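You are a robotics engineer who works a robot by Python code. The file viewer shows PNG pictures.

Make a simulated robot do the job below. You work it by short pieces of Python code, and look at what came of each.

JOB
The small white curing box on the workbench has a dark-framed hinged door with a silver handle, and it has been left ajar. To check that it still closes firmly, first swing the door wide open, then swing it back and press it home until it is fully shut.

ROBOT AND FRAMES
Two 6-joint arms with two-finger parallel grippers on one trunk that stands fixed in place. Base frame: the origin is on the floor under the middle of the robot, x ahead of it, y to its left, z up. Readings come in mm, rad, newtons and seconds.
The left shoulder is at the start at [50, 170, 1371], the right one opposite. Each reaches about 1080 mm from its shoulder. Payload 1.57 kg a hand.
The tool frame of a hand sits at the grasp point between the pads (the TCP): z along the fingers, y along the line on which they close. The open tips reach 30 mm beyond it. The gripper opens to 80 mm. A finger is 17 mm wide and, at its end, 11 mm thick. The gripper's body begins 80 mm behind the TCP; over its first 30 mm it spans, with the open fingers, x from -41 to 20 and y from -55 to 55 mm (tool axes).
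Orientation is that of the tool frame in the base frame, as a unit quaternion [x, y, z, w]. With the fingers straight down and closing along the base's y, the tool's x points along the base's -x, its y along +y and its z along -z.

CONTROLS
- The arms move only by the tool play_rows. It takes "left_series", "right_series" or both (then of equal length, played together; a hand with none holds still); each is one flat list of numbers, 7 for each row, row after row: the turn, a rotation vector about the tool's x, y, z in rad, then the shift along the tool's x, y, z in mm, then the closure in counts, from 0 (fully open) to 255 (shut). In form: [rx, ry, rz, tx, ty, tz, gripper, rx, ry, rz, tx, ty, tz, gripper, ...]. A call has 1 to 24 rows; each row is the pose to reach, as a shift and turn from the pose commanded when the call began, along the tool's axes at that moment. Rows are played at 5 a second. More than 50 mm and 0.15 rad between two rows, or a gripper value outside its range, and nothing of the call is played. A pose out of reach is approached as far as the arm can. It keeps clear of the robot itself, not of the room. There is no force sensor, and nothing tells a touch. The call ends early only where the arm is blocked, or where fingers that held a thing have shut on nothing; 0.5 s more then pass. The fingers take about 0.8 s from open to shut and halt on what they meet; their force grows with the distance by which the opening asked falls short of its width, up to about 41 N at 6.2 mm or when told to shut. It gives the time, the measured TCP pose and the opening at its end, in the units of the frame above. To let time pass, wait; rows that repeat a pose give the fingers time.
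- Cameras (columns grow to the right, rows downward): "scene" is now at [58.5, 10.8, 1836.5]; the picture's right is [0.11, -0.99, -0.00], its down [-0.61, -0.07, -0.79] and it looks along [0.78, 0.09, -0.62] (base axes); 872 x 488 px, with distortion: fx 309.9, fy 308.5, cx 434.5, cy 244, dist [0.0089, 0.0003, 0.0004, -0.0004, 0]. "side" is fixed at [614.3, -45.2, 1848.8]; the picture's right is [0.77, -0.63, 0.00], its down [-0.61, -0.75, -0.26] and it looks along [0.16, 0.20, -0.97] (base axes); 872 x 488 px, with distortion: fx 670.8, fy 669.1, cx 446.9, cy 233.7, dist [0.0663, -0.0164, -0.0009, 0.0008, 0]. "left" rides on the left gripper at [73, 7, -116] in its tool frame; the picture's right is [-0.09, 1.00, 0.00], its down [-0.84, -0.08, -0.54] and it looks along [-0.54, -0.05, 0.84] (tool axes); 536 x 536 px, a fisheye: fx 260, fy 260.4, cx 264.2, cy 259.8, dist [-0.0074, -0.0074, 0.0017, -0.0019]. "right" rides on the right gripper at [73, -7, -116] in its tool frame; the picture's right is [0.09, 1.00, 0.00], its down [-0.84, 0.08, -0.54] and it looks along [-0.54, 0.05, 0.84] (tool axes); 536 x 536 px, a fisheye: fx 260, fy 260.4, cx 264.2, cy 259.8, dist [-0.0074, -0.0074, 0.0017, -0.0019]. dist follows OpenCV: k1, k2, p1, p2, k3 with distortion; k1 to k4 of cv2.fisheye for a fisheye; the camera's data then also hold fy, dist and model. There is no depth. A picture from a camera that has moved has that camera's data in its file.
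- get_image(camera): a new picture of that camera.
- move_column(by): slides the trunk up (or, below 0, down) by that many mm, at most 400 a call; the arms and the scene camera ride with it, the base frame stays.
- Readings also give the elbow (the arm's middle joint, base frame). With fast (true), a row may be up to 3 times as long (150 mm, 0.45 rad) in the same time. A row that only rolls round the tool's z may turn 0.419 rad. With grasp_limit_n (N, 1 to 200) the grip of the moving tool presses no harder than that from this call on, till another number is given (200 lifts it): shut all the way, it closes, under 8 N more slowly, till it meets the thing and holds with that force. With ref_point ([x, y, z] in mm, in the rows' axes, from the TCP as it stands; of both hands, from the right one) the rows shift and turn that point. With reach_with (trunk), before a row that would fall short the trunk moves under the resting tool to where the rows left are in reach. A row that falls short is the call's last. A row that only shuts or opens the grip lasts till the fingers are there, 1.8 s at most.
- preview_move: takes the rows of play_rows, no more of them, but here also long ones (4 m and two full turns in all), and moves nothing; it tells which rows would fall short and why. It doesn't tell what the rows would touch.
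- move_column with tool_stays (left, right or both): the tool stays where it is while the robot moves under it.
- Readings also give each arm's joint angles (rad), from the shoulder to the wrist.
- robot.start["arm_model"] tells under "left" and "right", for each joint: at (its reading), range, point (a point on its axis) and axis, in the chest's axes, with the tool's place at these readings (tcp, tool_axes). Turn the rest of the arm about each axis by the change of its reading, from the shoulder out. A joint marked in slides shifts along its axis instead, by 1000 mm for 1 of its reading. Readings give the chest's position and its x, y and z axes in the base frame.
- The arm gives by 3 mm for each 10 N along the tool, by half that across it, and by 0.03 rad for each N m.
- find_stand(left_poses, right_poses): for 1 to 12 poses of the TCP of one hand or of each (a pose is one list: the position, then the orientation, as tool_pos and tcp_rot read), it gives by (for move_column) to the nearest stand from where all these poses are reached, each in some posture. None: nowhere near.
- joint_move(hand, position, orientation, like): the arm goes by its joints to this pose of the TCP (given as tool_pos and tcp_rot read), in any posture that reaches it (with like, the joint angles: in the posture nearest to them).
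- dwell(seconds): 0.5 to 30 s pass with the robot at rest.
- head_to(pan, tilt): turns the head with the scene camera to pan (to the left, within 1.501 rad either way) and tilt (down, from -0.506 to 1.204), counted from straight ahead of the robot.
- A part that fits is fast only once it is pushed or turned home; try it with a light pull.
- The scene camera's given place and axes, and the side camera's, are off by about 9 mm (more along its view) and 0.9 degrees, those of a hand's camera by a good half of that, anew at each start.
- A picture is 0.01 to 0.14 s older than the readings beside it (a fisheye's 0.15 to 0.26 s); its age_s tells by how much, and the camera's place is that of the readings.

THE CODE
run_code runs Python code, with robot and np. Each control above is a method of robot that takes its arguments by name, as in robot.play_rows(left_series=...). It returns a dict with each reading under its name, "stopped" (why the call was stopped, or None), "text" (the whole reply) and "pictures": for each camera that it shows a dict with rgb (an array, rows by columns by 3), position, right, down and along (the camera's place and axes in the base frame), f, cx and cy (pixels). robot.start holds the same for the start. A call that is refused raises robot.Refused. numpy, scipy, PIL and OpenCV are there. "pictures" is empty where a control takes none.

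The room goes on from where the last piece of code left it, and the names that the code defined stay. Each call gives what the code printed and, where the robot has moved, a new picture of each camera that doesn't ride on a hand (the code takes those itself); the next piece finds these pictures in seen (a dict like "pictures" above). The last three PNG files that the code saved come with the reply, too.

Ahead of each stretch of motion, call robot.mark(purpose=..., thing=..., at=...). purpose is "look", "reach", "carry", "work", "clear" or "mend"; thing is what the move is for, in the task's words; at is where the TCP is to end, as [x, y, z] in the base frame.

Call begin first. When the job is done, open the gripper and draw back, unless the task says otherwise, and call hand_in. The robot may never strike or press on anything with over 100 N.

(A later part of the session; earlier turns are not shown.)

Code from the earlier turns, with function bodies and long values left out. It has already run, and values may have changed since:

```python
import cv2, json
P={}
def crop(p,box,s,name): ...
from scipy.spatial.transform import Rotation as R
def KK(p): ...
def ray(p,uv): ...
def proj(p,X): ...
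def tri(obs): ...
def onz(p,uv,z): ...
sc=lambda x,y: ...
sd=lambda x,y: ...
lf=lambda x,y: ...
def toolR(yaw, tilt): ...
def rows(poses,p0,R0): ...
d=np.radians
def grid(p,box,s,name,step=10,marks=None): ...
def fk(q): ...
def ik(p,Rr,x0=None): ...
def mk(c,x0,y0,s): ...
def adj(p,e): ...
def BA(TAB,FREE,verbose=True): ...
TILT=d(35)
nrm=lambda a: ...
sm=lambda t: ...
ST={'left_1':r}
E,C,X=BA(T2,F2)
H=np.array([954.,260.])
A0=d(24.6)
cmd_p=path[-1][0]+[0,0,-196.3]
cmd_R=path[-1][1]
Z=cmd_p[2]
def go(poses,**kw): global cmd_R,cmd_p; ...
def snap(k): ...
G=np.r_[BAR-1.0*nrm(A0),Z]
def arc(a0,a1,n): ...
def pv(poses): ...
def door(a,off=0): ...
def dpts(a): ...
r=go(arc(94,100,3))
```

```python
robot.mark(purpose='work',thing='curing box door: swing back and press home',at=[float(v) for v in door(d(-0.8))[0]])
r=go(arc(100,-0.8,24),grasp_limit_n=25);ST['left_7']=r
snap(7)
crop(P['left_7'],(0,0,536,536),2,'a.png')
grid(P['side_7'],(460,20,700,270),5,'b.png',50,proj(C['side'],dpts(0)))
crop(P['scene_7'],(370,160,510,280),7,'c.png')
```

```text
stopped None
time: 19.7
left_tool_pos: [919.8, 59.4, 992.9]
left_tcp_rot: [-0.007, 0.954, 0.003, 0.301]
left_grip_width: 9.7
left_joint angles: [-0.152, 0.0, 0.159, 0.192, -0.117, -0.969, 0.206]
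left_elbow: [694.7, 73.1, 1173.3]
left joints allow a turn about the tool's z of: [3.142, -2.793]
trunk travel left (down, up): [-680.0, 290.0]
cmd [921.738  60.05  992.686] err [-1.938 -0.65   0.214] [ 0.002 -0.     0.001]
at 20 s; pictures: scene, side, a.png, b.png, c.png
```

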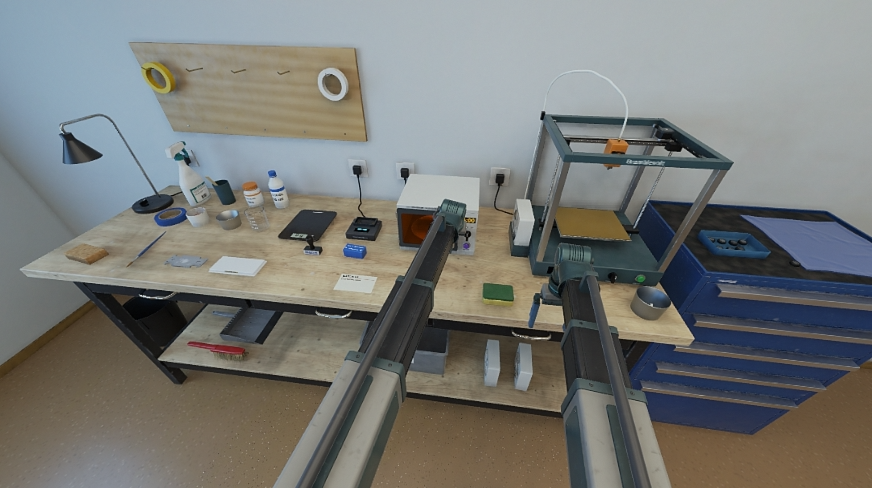

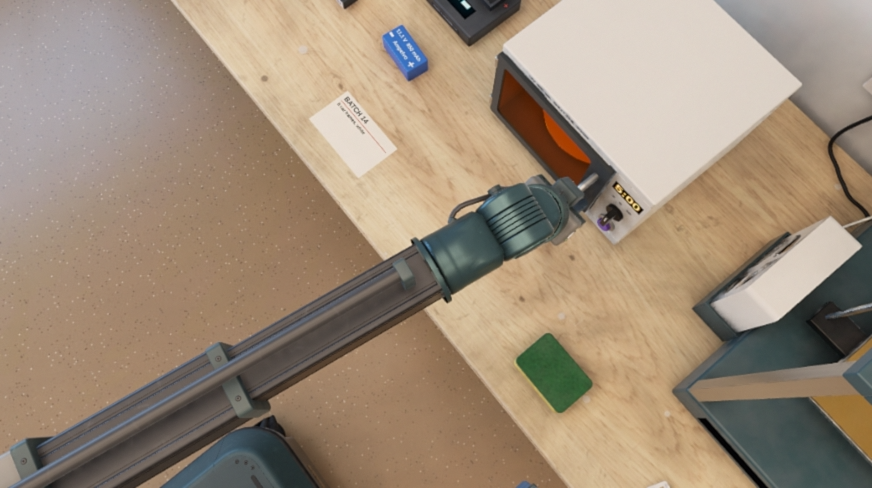

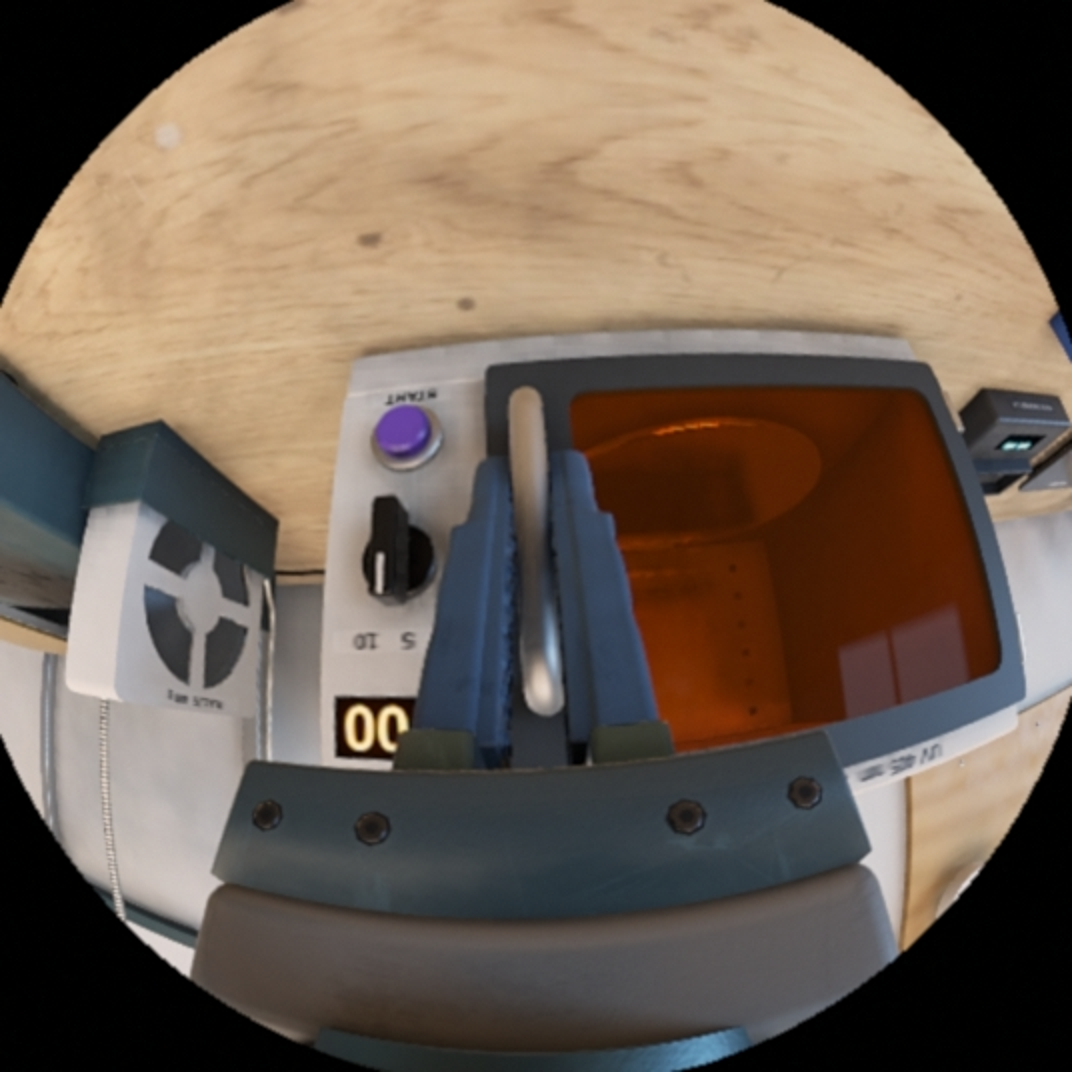

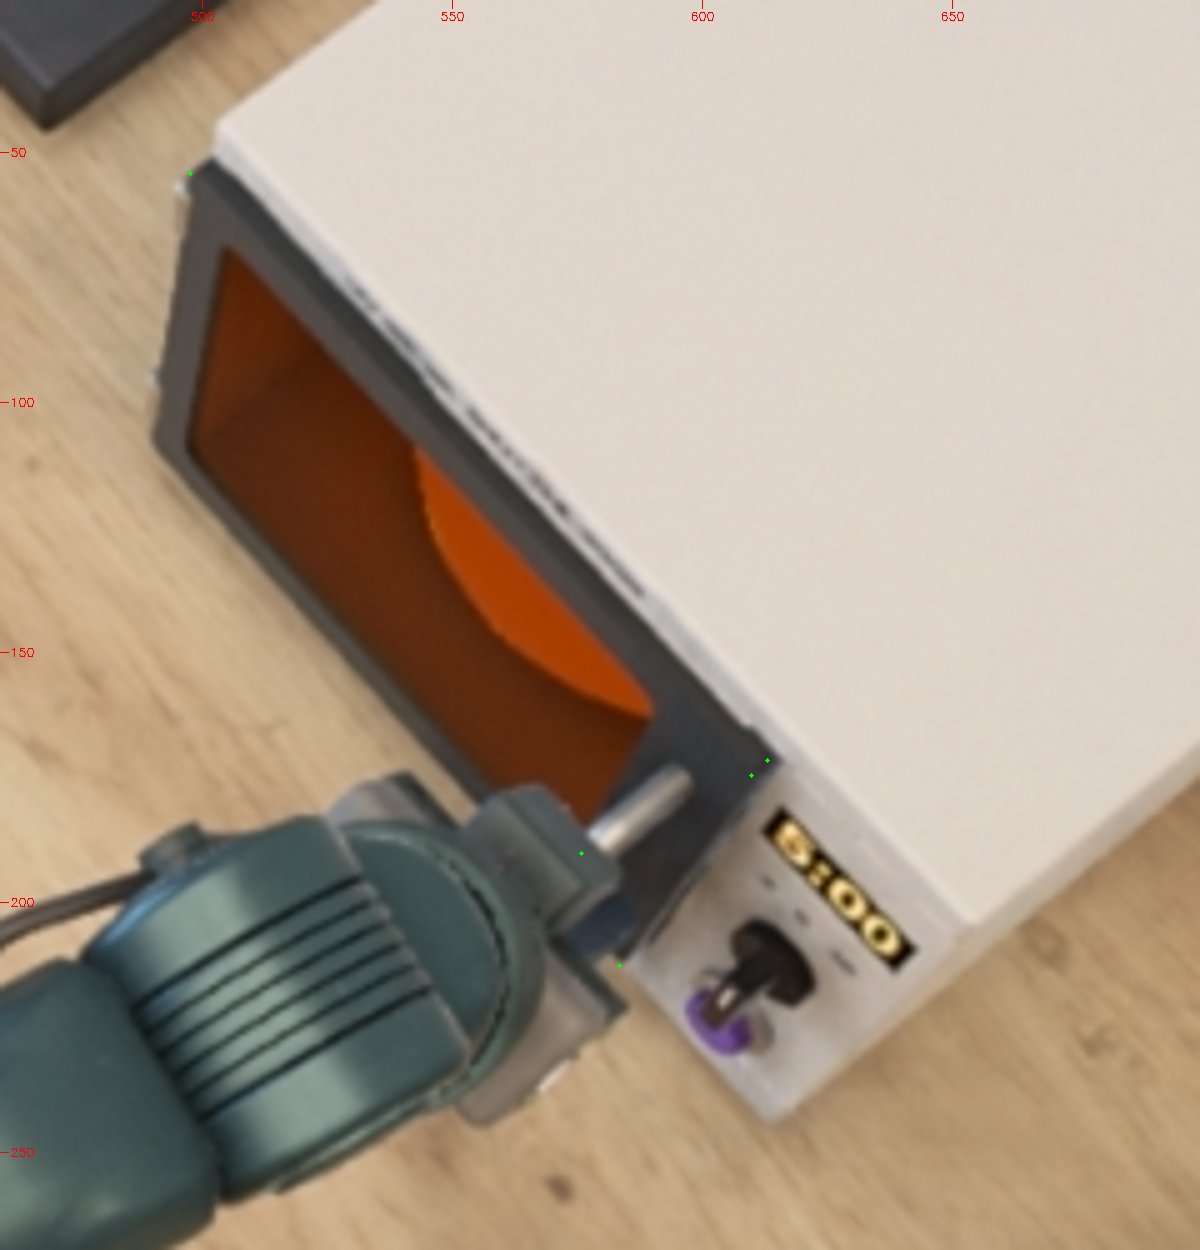

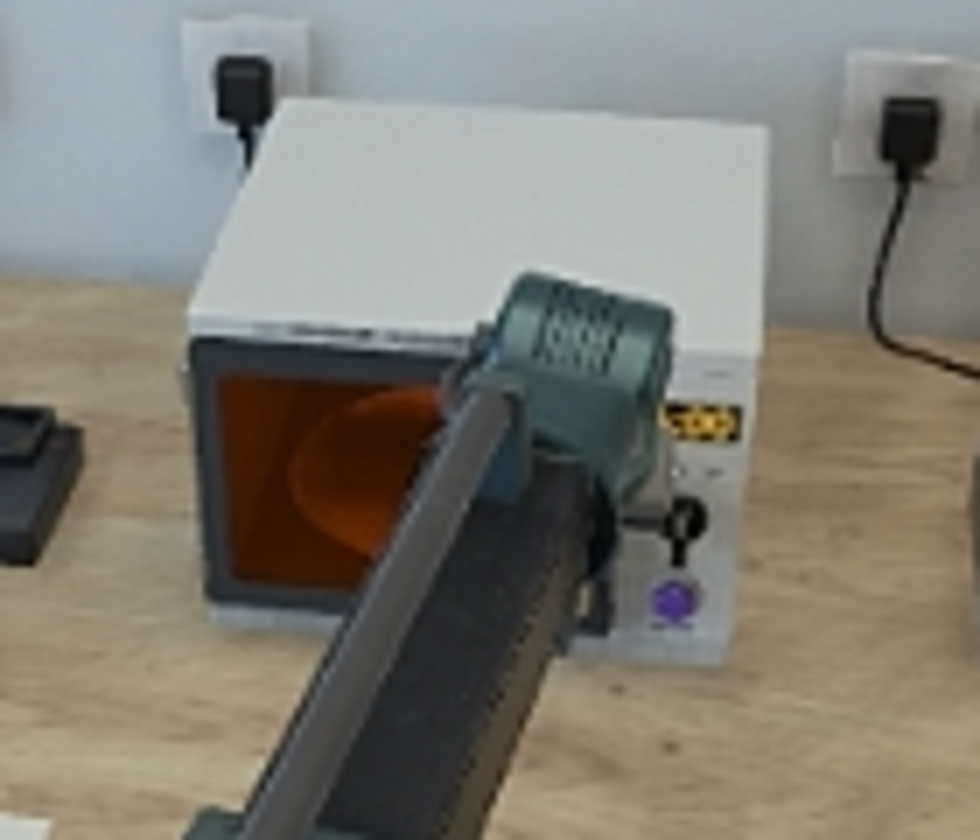

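```python
pp,Rp=door(d(-0.8),2.5)
robot.mark(purpose='work',thing='curing box door: press home',at=[float(v) for v in pp])
r=go([door(d(-0.8),1.3)+(255,),(pp,Rp,255)]);ST['left_8']=r
snap(8)
def shift(a,b,box):
    g=lambda p:cv2.cvtColor(p['rgb'],cv2.COLOR_RGB2GRAY).astype(np.float32)[box[1]:box[3],box[0]:box[2]]
    _,W=cv2.findTransformECC(g(a),g(b),np.eye(2,3,dtype=np.float32),cv2.MOTION_TRANSLATION,(3,200,1e-6),None,3);return W[:,2]
print('door corner',shift(P['side_7'],P['side_8'],(585,155,618,180)))
print('box panel',shift(P['side_2'],P['side_8'],(598,203,640,250)))
print('wrist',shift(P['side_7'],P['side_8'],(480,185,555,250)))
grid(P['side_8'],(460,20,700,270),5,'b.png',50,proj(C['side'],dpts(0)))
crop(P['left_8'],(0,0,536,536),2,'a.png')
```

```text
stopped None
time: 20.2
left_tool_pos: [919.8, 59.4, 992.9]
left_tcp_rot: [-0.007, 0.954, 0.003, 0.301]
left_grip_width: 9.7
left_joint angles: [-0.15, 0.0, 0.159, 0.192, -0.117, -0.969, 0.204]
left_elbow: [694.9, 71.3, 1175.5]
left joints allow a turn about the tool's z of: [3.142, -2.793]
trunk travel left (down, up): [-680.0, 290.0]
cmd [924.238  60.085 992.686] err [-4.438 -0.685  0.214] [ 0.002 -0.     0.001]
door corner [ 0.091 -0.149]
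box panel [-0.2   -0.164]
wrist [0.748 0.027]
at 20 s; pictures: scene, side, b.png, a.png
```

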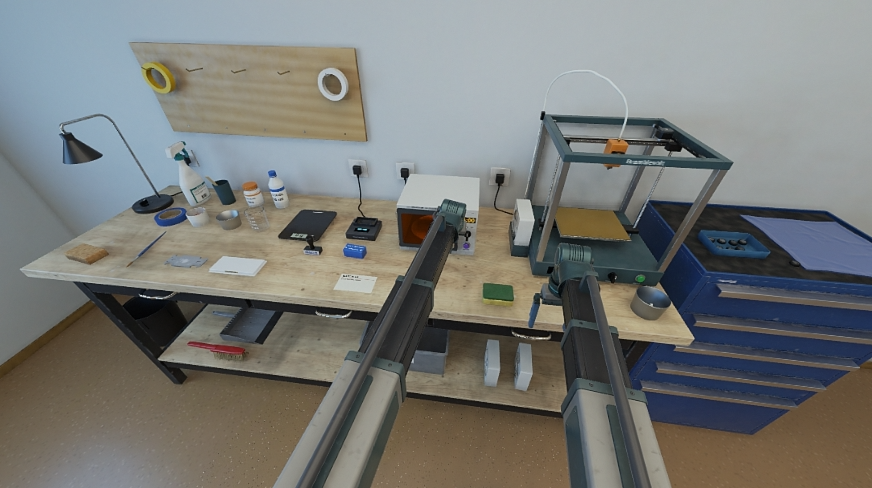

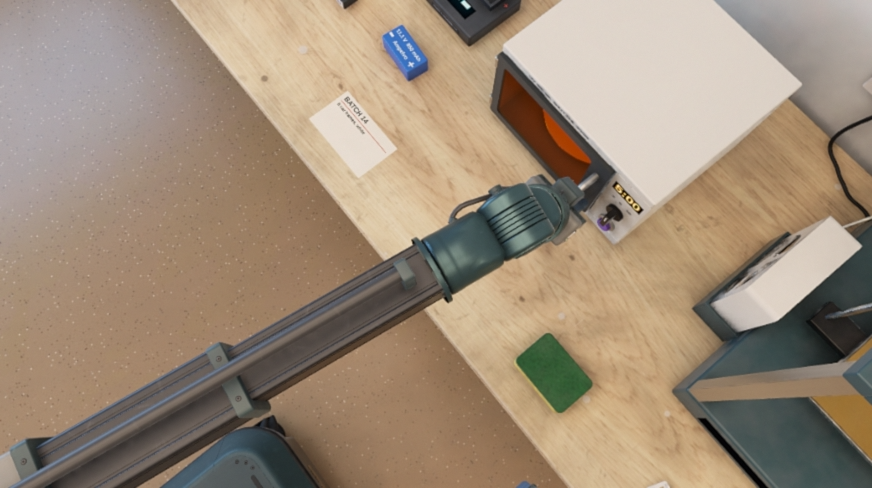

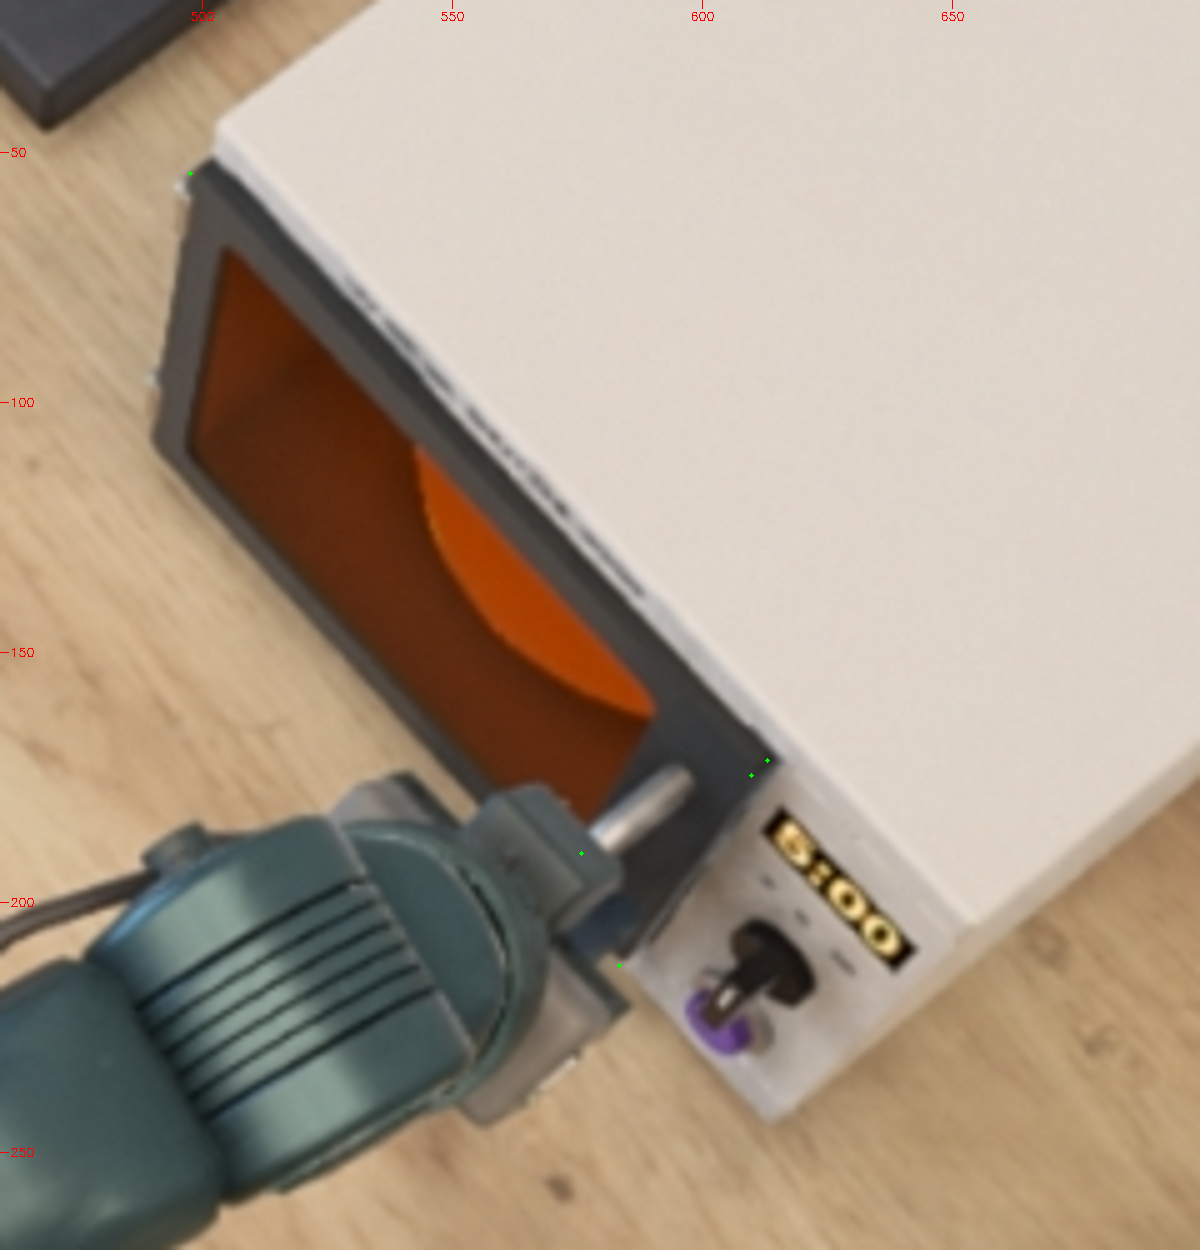

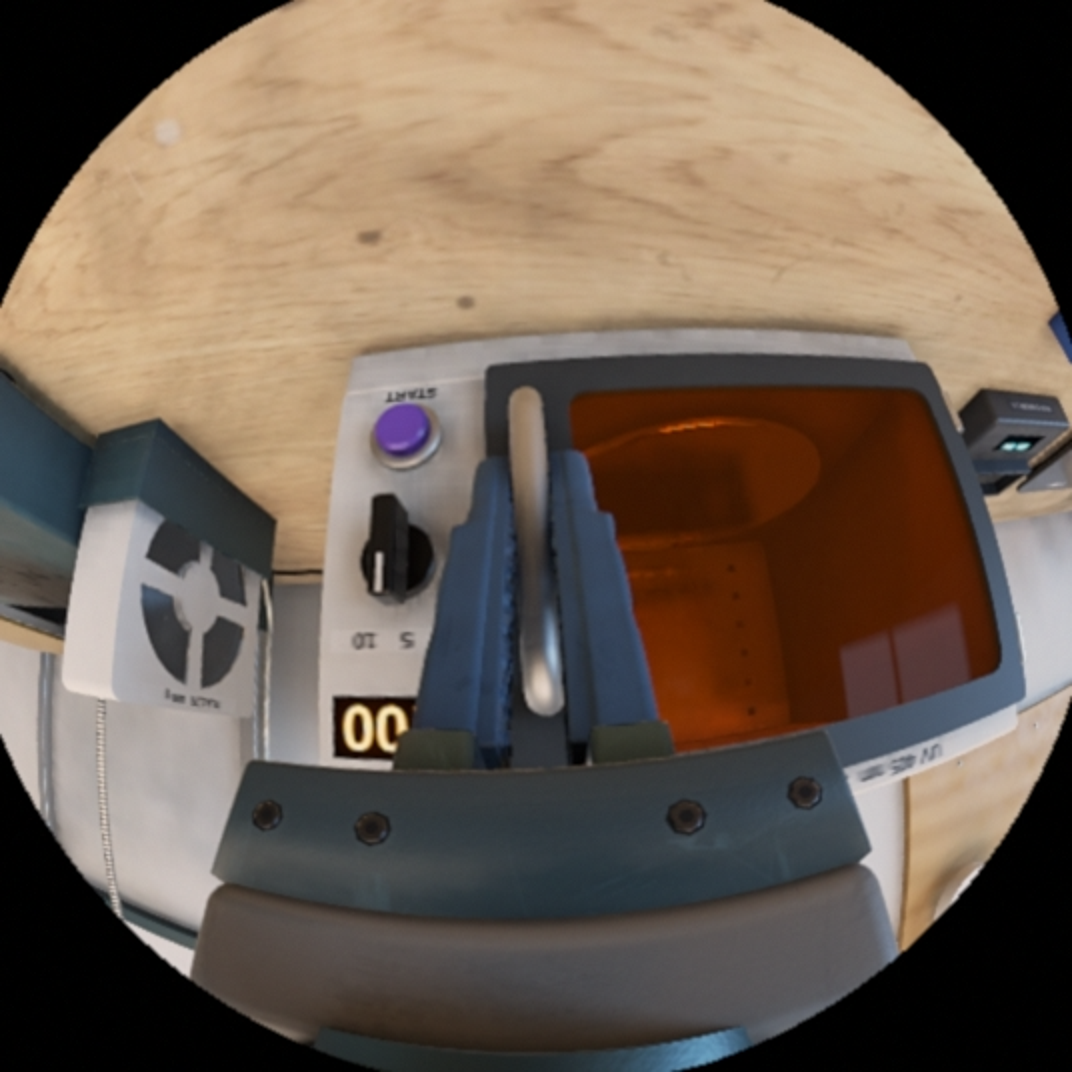

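```python
pe,Re=door(d(-0.8),-140)
robot.mark(purpose='clear',thing='silver door handle',at=[float(v) for v in pe])
seq=[(cmd_p.copy(),cmd_R,168)]
for i in range(1,9):
    off=2.5-142.5*sm(i/8)
    g=168 if off>-45 else int(round(168*max(0,1-(-off-45)/70)))
    seq.append(door(d(-0.8),off)+(g,))
r=go(seq);ST['left_9']=r
snap(9)
print('door corner',shift(P['side_8'],P['side_9'],(598,150,620,178)))
print('box corner',shift(P['side_2'],P['side_9'],(770,60,820,110)))
grid(P['side_9'],(460,20,700,270),5,'b.png',50,proj(C['side'],dpts(0)))
crop(P['left_9'],(0,0,536,536),2,'a.png')
```

```text
stopped None
time: 22.9
left_tool_pos: [781.4, 56.8, 993.4]
left_tcp_rot: [-0.007, 0.954, 0.004, 0.301]
left_grip_width: 79.9
left_joint angles: [-0.188, 0.0, 0.093, 0.122, -0.143, -0.972, 0.25]
left_elbow: [555.2, 72.0, 1175.2]
left joints allow a turn about the tool's z of: [3.142, -2.618]
trunk travel left (down, up): [-680.0, 290.0]
cmd [781.751  58.095 992.686] err [-0.351 -1.295  0.714] [ 0.003 -0.     0.002]
door corner [-0.445 -0.314]
box corner [0.005 0.021]
at 23 s; pictures: scene, side, b.png, a.png
```

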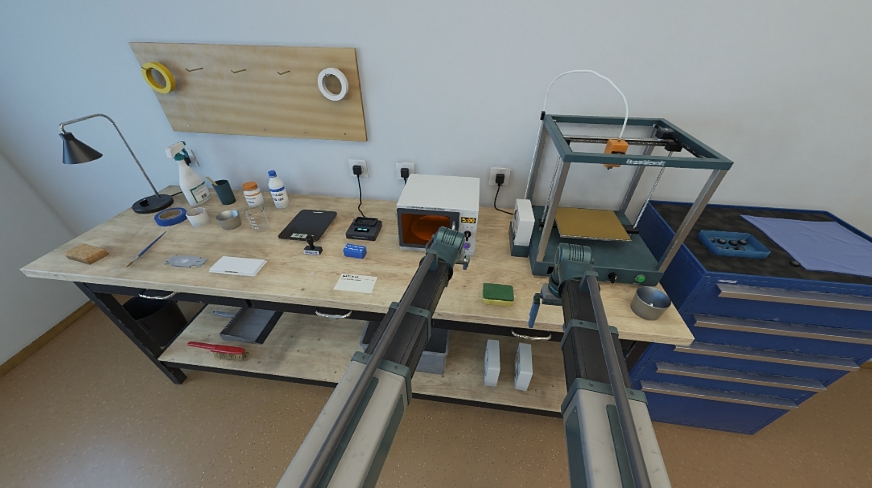

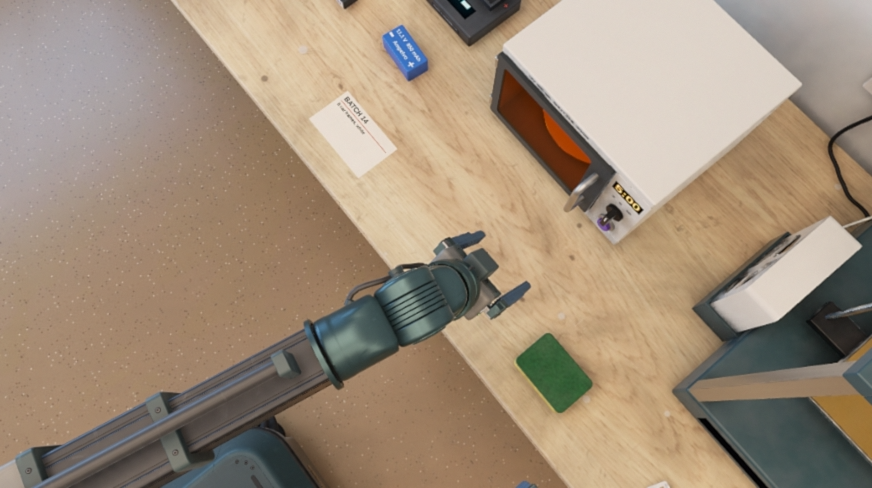

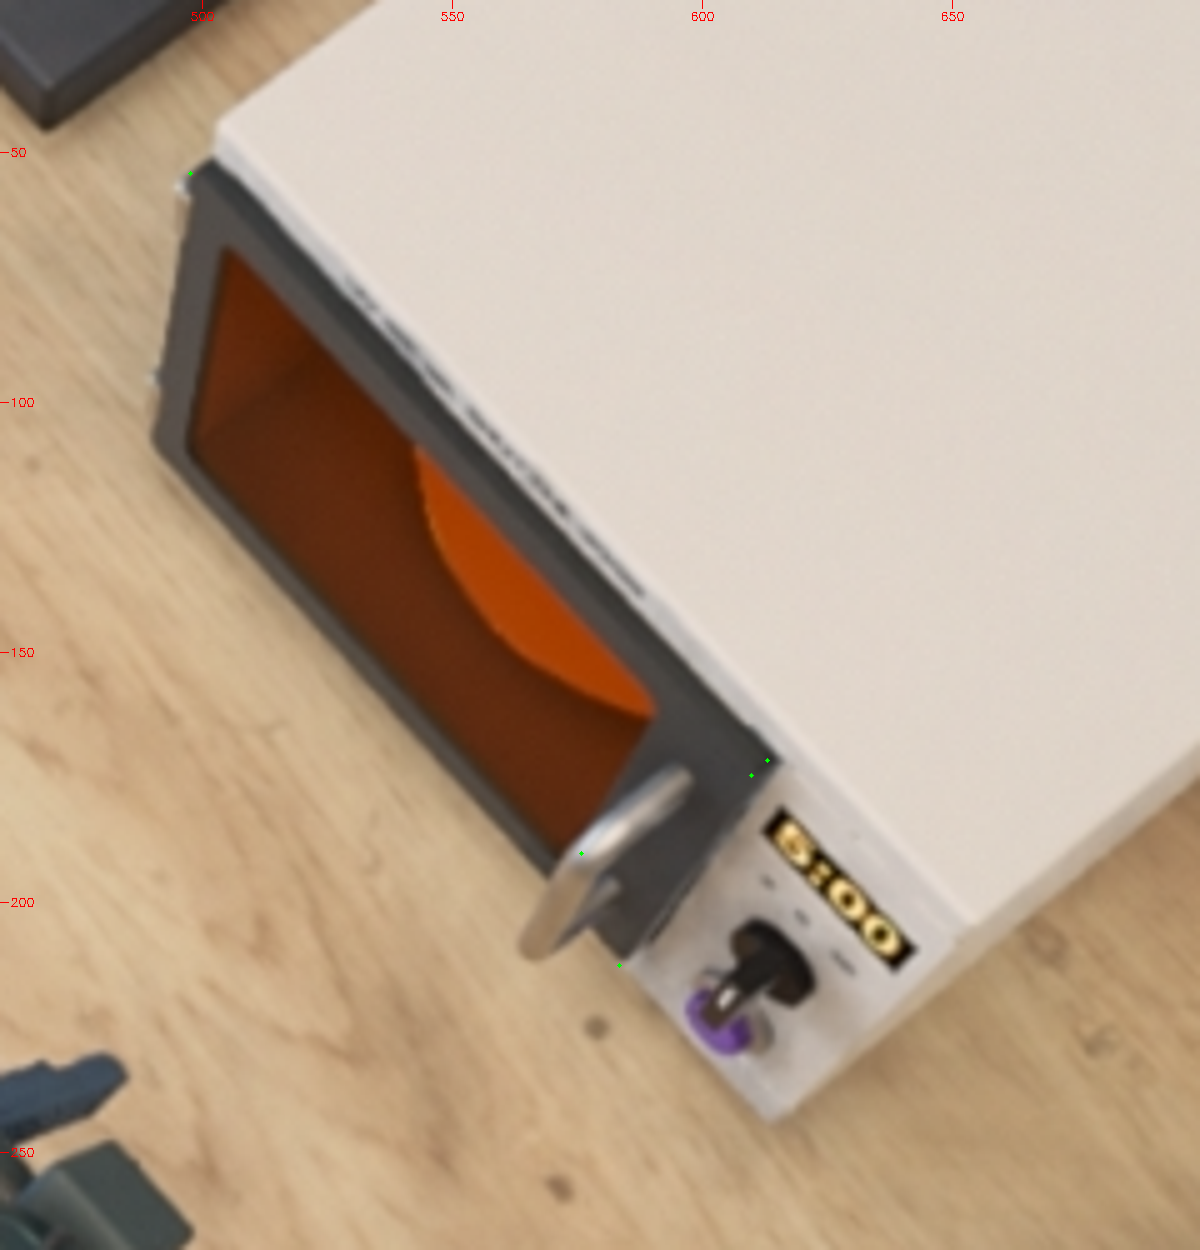

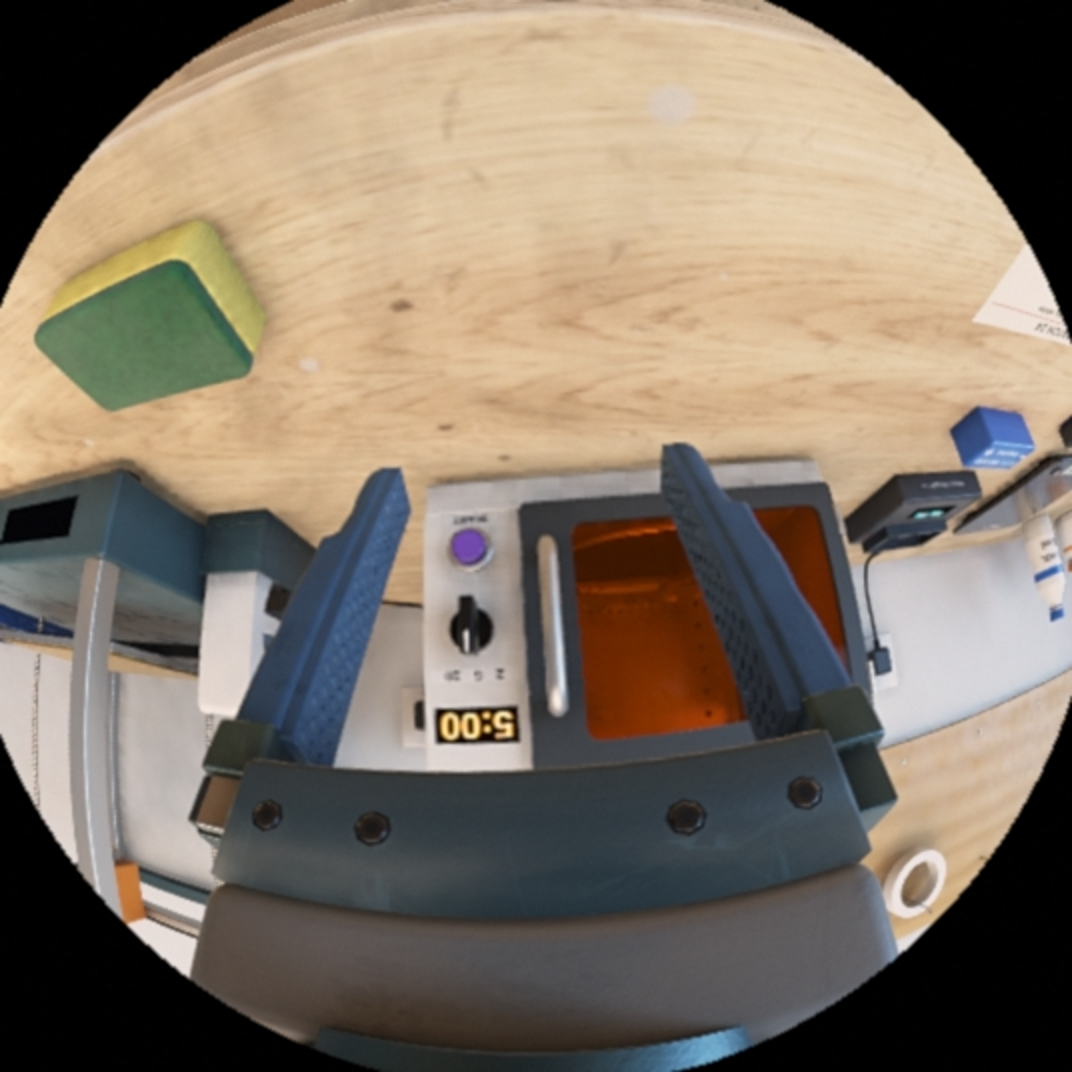

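Request:
hand_in()

```text
Handed in.
```

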